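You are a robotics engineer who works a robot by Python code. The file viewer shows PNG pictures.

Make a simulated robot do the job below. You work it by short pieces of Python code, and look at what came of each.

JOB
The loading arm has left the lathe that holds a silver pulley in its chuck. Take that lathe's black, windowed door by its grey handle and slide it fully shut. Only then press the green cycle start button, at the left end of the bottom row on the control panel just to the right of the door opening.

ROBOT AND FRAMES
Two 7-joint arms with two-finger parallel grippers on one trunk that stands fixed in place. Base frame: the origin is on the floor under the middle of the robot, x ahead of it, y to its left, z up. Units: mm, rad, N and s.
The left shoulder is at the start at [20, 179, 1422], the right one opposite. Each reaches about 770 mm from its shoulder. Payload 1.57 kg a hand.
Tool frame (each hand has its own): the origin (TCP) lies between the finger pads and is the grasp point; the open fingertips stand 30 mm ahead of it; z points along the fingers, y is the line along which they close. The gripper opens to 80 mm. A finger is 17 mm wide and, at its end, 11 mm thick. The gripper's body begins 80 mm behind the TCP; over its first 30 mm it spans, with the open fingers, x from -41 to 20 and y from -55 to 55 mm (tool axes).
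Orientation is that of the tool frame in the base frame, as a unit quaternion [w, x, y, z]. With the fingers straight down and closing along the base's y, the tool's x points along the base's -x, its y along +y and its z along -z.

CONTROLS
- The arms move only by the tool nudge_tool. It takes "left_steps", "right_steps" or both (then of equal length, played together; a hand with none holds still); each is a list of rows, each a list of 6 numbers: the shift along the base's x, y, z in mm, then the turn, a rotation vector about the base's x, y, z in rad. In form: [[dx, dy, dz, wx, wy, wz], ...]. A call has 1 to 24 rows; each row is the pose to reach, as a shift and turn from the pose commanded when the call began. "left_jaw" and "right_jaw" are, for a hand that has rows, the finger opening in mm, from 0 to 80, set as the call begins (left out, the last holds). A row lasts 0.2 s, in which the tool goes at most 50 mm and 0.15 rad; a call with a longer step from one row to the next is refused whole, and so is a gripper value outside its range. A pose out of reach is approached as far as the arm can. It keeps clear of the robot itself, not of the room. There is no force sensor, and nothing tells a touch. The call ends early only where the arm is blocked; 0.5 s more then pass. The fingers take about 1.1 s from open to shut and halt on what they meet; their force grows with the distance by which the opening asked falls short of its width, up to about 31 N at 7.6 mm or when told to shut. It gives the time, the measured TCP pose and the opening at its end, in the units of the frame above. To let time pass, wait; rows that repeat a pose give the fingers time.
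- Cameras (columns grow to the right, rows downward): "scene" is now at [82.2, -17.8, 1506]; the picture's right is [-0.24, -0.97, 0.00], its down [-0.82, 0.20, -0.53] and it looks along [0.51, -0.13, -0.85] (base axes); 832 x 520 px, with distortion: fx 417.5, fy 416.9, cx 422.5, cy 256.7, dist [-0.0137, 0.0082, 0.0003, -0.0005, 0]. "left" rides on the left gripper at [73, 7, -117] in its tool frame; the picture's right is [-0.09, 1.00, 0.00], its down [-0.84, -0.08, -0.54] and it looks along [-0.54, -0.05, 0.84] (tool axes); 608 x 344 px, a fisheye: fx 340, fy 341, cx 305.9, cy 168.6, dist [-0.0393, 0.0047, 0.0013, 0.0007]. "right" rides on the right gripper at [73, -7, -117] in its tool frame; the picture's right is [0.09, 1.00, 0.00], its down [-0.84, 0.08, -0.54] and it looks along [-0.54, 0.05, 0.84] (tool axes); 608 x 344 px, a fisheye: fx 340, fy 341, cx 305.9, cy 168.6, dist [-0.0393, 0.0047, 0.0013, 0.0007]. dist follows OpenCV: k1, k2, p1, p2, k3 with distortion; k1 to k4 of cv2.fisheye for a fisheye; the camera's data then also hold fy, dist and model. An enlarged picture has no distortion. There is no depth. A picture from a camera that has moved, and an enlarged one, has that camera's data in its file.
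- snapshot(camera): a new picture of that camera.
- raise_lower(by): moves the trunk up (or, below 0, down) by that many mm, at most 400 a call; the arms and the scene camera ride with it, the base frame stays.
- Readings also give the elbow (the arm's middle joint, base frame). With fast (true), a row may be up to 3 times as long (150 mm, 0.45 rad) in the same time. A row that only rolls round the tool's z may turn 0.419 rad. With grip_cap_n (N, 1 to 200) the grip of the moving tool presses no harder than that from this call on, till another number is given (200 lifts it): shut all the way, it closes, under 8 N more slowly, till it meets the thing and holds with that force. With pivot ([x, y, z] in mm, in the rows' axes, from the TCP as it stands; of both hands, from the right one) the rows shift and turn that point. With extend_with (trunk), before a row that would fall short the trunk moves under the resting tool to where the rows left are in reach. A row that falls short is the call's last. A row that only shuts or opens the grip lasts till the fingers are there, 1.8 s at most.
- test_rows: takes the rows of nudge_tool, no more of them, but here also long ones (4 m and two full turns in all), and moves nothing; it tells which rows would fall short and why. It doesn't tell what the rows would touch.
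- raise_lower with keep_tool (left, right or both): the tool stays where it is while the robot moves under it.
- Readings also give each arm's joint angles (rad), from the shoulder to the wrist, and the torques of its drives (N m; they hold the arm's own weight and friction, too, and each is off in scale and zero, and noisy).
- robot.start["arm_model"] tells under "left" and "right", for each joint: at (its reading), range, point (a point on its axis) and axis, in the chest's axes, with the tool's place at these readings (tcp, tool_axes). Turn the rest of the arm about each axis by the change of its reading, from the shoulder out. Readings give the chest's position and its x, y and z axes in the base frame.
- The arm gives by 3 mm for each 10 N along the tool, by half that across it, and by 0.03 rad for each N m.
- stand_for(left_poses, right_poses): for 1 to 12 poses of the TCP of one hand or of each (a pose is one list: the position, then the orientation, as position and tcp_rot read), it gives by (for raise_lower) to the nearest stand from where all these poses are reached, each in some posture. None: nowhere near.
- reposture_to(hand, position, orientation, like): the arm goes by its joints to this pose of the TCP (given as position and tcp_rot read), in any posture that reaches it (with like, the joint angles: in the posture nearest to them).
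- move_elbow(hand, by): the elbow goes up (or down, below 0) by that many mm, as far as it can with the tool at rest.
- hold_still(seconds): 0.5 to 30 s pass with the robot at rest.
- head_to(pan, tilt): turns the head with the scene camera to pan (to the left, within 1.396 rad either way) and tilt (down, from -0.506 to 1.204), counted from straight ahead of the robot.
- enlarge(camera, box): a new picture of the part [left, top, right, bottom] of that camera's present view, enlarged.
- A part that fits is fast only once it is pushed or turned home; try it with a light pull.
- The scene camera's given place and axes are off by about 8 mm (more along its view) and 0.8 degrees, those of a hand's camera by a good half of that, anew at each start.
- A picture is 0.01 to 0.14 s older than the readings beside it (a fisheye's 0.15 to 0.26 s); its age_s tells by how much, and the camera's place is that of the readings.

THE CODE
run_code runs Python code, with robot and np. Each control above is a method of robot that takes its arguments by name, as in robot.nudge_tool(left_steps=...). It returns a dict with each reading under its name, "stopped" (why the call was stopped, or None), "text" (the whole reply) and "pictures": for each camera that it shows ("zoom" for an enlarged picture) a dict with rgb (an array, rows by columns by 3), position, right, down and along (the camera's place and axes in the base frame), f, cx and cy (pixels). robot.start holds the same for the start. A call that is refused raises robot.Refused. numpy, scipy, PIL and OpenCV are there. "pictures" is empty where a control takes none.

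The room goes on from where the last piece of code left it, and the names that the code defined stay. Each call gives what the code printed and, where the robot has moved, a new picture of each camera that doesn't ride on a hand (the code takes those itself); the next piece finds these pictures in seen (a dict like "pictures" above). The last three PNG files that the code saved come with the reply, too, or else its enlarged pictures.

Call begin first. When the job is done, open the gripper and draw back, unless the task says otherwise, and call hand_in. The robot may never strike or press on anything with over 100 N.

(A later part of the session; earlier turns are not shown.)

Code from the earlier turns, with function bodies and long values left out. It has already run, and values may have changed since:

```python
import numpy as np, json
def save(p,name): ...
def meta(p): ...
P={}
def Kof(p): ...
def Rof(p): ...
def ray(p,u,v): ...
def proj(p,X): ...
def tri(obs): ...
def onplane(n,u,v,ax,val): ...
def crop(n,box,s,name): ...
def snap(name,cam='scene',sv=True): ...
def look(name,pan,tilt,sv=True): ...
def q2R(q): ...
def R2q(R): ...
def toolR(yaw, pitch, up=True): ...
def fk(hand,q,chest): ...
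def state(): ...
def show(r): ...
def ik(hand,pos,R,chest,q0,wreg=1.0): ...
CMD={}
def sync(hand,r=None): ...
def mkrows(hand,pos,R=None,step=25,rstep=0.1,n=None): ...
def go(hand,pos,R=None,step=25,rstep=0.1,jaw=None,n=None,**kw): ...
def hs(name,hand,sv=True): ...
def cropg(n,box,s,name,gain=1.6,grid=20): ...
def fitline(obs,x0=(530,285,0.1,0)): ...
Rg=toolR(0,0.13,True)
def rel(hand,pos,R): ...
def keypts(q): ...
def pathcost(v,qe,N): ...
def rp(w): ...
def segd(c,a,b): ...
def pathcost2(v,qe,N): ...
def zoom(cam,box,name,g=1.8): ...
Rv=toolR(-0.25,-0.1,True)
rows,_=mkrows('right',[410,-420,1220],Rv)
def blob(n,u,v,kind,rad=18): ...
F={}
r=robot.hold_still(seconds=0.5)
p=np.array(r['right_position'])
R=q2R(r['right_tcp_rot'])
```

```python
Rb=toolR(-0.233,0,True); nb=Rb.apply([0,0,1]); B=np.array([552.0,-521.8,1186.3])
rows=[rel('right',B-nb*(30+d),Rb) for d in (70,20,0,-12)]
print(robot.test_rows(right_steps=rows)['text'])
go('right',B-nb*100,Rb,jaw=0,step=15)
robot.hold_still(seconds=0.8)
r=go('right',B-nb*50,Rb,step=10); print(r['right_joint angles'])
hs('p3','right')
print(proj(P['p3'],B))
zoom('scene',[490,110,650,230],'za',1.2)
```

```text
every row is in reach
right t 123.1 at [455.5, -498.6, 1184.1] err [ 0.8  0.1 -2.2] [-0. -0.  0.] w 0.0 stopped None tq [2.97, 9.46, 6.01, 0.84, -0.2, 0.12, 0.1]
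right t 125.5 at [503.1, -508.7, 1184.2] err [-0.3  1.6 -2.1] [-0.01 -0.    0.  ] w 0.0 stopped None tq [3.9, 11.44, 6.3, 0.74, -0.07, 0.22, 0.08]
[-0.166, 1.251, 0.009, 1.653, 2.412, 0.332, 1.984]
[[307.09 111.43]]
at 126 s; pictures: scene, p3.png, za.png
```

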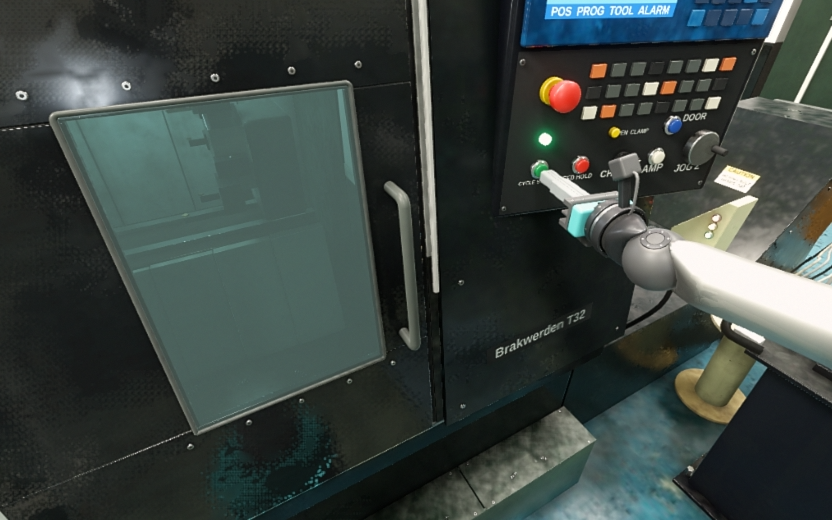

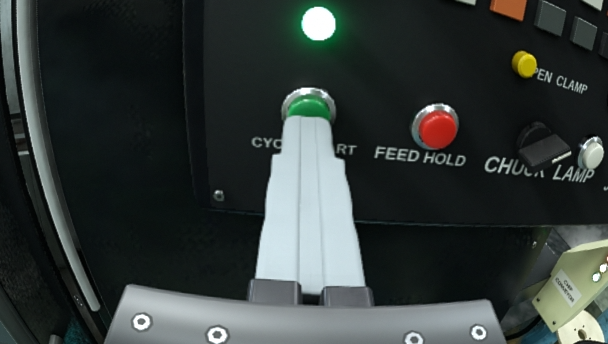

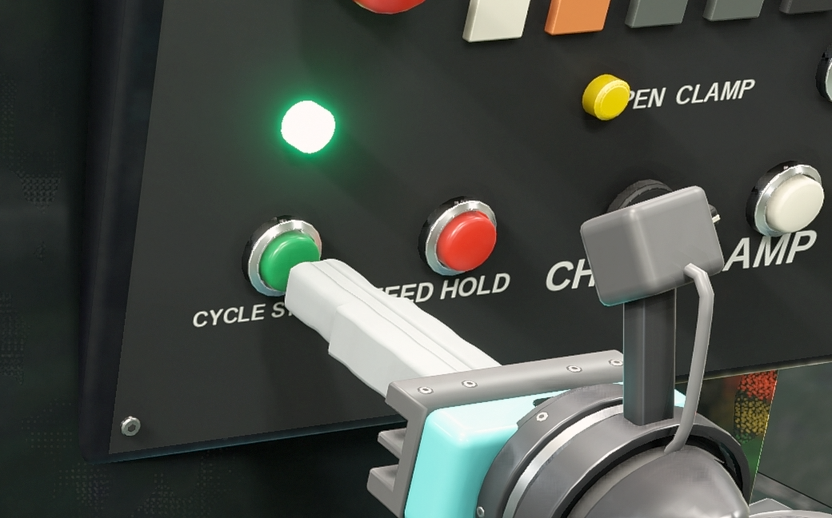

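```python
off=np.array([0,-1.2,1.8])
for d in (-8,-3,0,2,4,6,8,10):
    r=go('right',B+off-nb*(30-d),Rb,step=4)
    act=(np.array(r['right_position'])+30*q2R(r['right_tcp_rot']).apply([0,0,1])-B)
    print('  d',d,'actual',(act@nb).round(1),'lateral',(act-nb*(act@nb)).round(1))
    if r['stopped'] or d-act@nb>4: break
snap('p4','right'); zoom('scene',[490,110,650,230],'za',1.2)
```

```text
right t 127.0 at [515.0, -514.5, 1186.4] err [-0.  -0.3 -1.7] [-0.01 -0.    0.01] w 0.0 stopped None tq [5.11, 11.13, 6.35, 0.75, -0.18, 0.25, -0.01]
  d -8 actual -7.7 lateral [-0.3 -1.2  0.2]
right t 127.7 at [518.7, -514.2, 1187.5] err [-1.2  1.2 -0.6] [-0.01 -0.    0.01] w 0.0 stopped None tq [5.28, 11.45, 6.81, 0.28, -0.12, 0.58, 0.01]
  d -3 actual -4.2 lateral [-0.  -0.1  1.3]
right t 128.3 at [520.7, -514.4, 1187.9] err [-2.1  1.7 -0.2] [-0.01 -0.    0.01] w 0.0 stopped None tq [6.63, 11.43, 6.85, 0.53, -0.09, 0.43, -0.01]
  d 0 actual -2.2 lateral [0.  0.1 1.7]
right t 128.7 at [520.7, -514.4, 1187.9] err [-4.1  2.1 -0.2] [-0.01 -0.    0.01] w 0.0 stopped None tq [7.12, 11.65, 6.6, 0.42, -0.11, 0.4, -0.01]
  d 2 actual -2.2 lateral [0.  0.1 1.7]
at 129 s; pictures: scene, p4.png, za.png
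```

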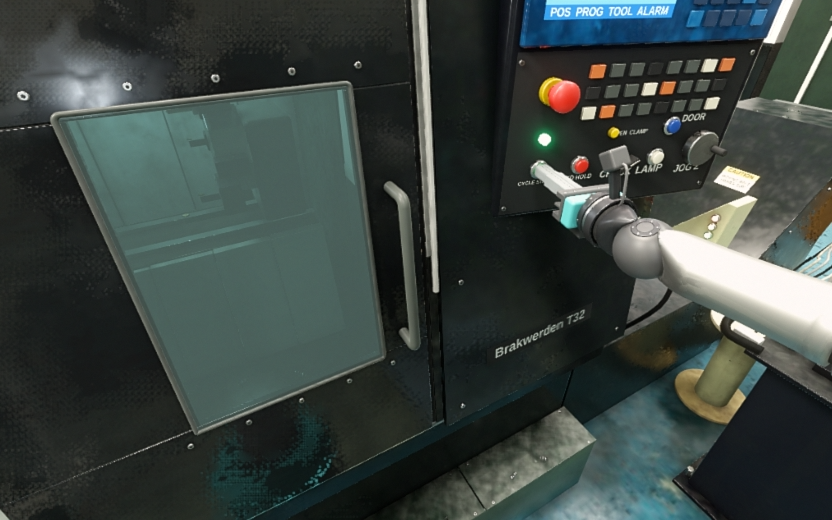

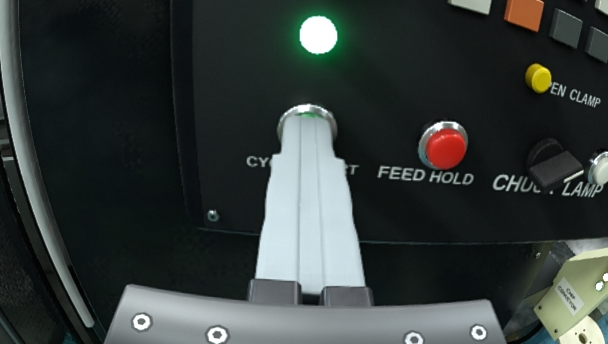

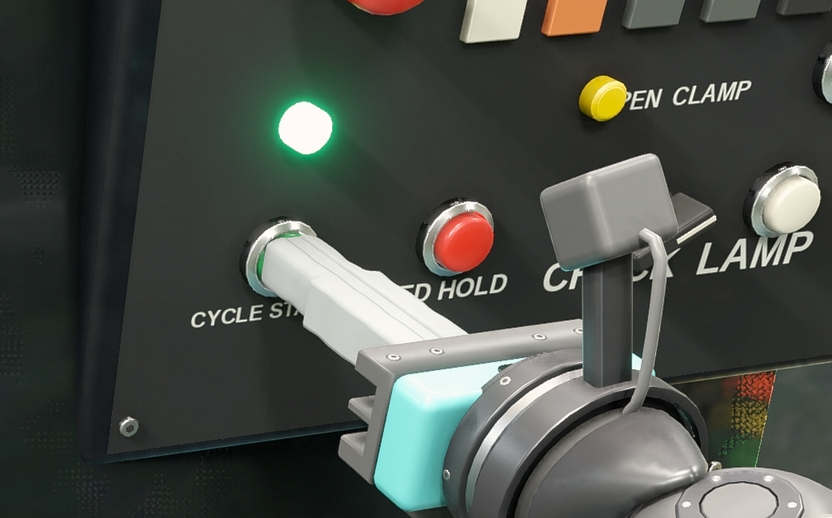

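```python
for d in (4,6,8):
    r=go('right',B+off-nb*(30-d),Rb,step=4)
    act=(np.array(r['right_position'])+30*q2R(r['right_tcp_rot']).apply([0,0,1])-B)
    print('  d',d,'actual',(act@nb).round(1),'lateral',(act-nb*(act@nb)).round(1))
    if r['stopped'] or d-act@nb>8: break
snap('p5','right'); zoom('scene',[490,110,650,230],'za',1.2)
```

```text
right t 133.2 at [520.8, -514.4, 1187.9] err [-5.9  2.6 -0.2] [-0.01  0.    0.01] w 0.0 stopped None tq [7.56, 12.29, 7.48, 0.41, -0.08, 0.46, 0.03]
  d 4 actual -2.1 lateral [0.  0.2 1.6]
right t 133.6 at [520.8, -514.4, 1188.0] err [-7.8  3.1 -0.1] [-0.01  0.    0.01] w 0.0 stopped None tq [8.08, 12.12, 7.67, 0.86, -0.11, 0.29, 0.06]
  d 6 actual -2.1 lateral [0.  0.1 1.7]
at 134 s; pictures: scene, p5.png, za.png
```

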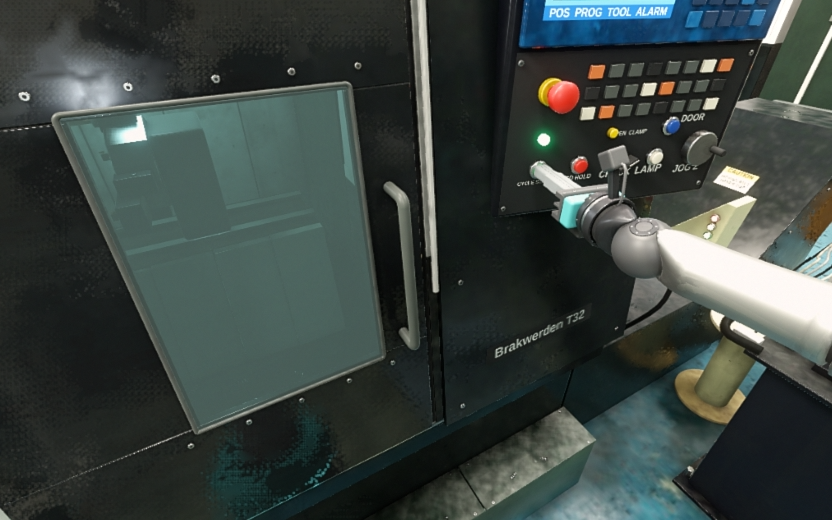

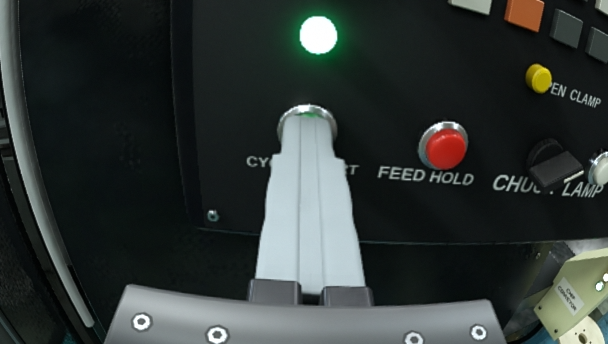

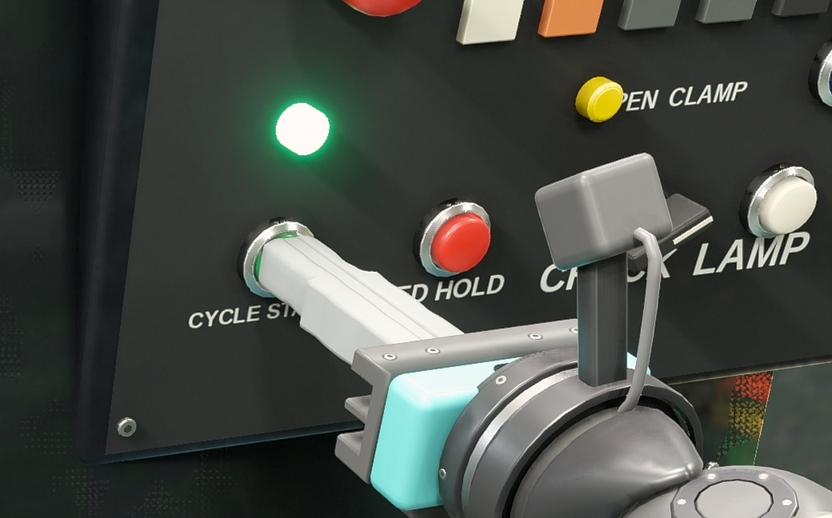

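```python
go('right',B+off-nb*70,Rb,step=12)
go('right',B+off-nb*170,Rb,step=25)
go('right',B+off-nb*170,Rb,jaw=80,n=1)
go('left',CMD['left'][0],Rg,jaw=80,n=1)
look('sN',-0.45,0.25,True)
zoom('scene',[440,20,800,400],'za',1.1)
look('sO',-0.1,0.55,False)
```

```text
right t 138.9 at [484.9, -504.8, 1186.5] err [ 1.   2.  -1.6] [-0.   -0.    0.01] w 0.0 stopped None tq [4.23, 10.75, 5.9, 0.59, -0.13, 0.42, 0.07]
right t 140.1 at [388.5, -484.3, 1186.4] err [ 1.9 -0.6 -1.7] [-0.01 -0.    0.  ] w 0.0 stopped None tq [0.5, 6.45, 5.69, 1.03, -0.2, 0.14, 0.11]
right t 141.4 at [390.1, -483.7, 1186.3] err [ 3.5  0.  -1.8] [-0.01  0.   -0.  ] w 79.8 stopped None tq [-0.11, 5.79, 5.71, 0.83, -0.14, 0.22, 0.06]
left t 142.2 at [400.9, 330.6, 1130.3] err [0.9 0.6 0.3] [0. 0. 0.] w 79.8 stopped None tq [3.89, 12.17, 4.01, 0.92, -0.25, -0.24, 0.15]
at 147 s; pictures: scene, sN.png, za.png
```

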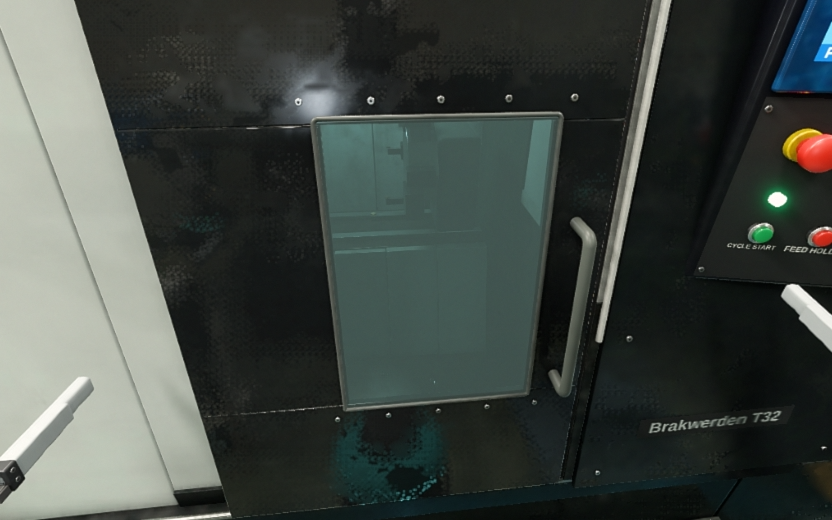

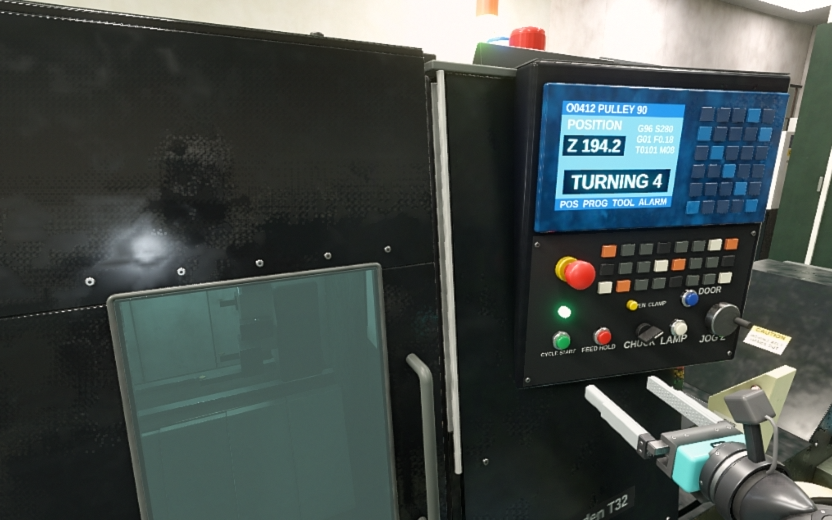

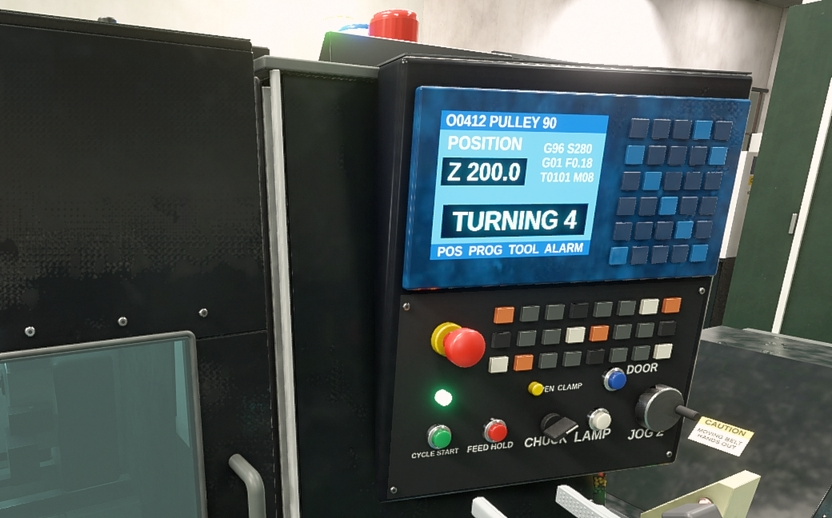

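Request:
hand_in()

```text
Handed in.
```

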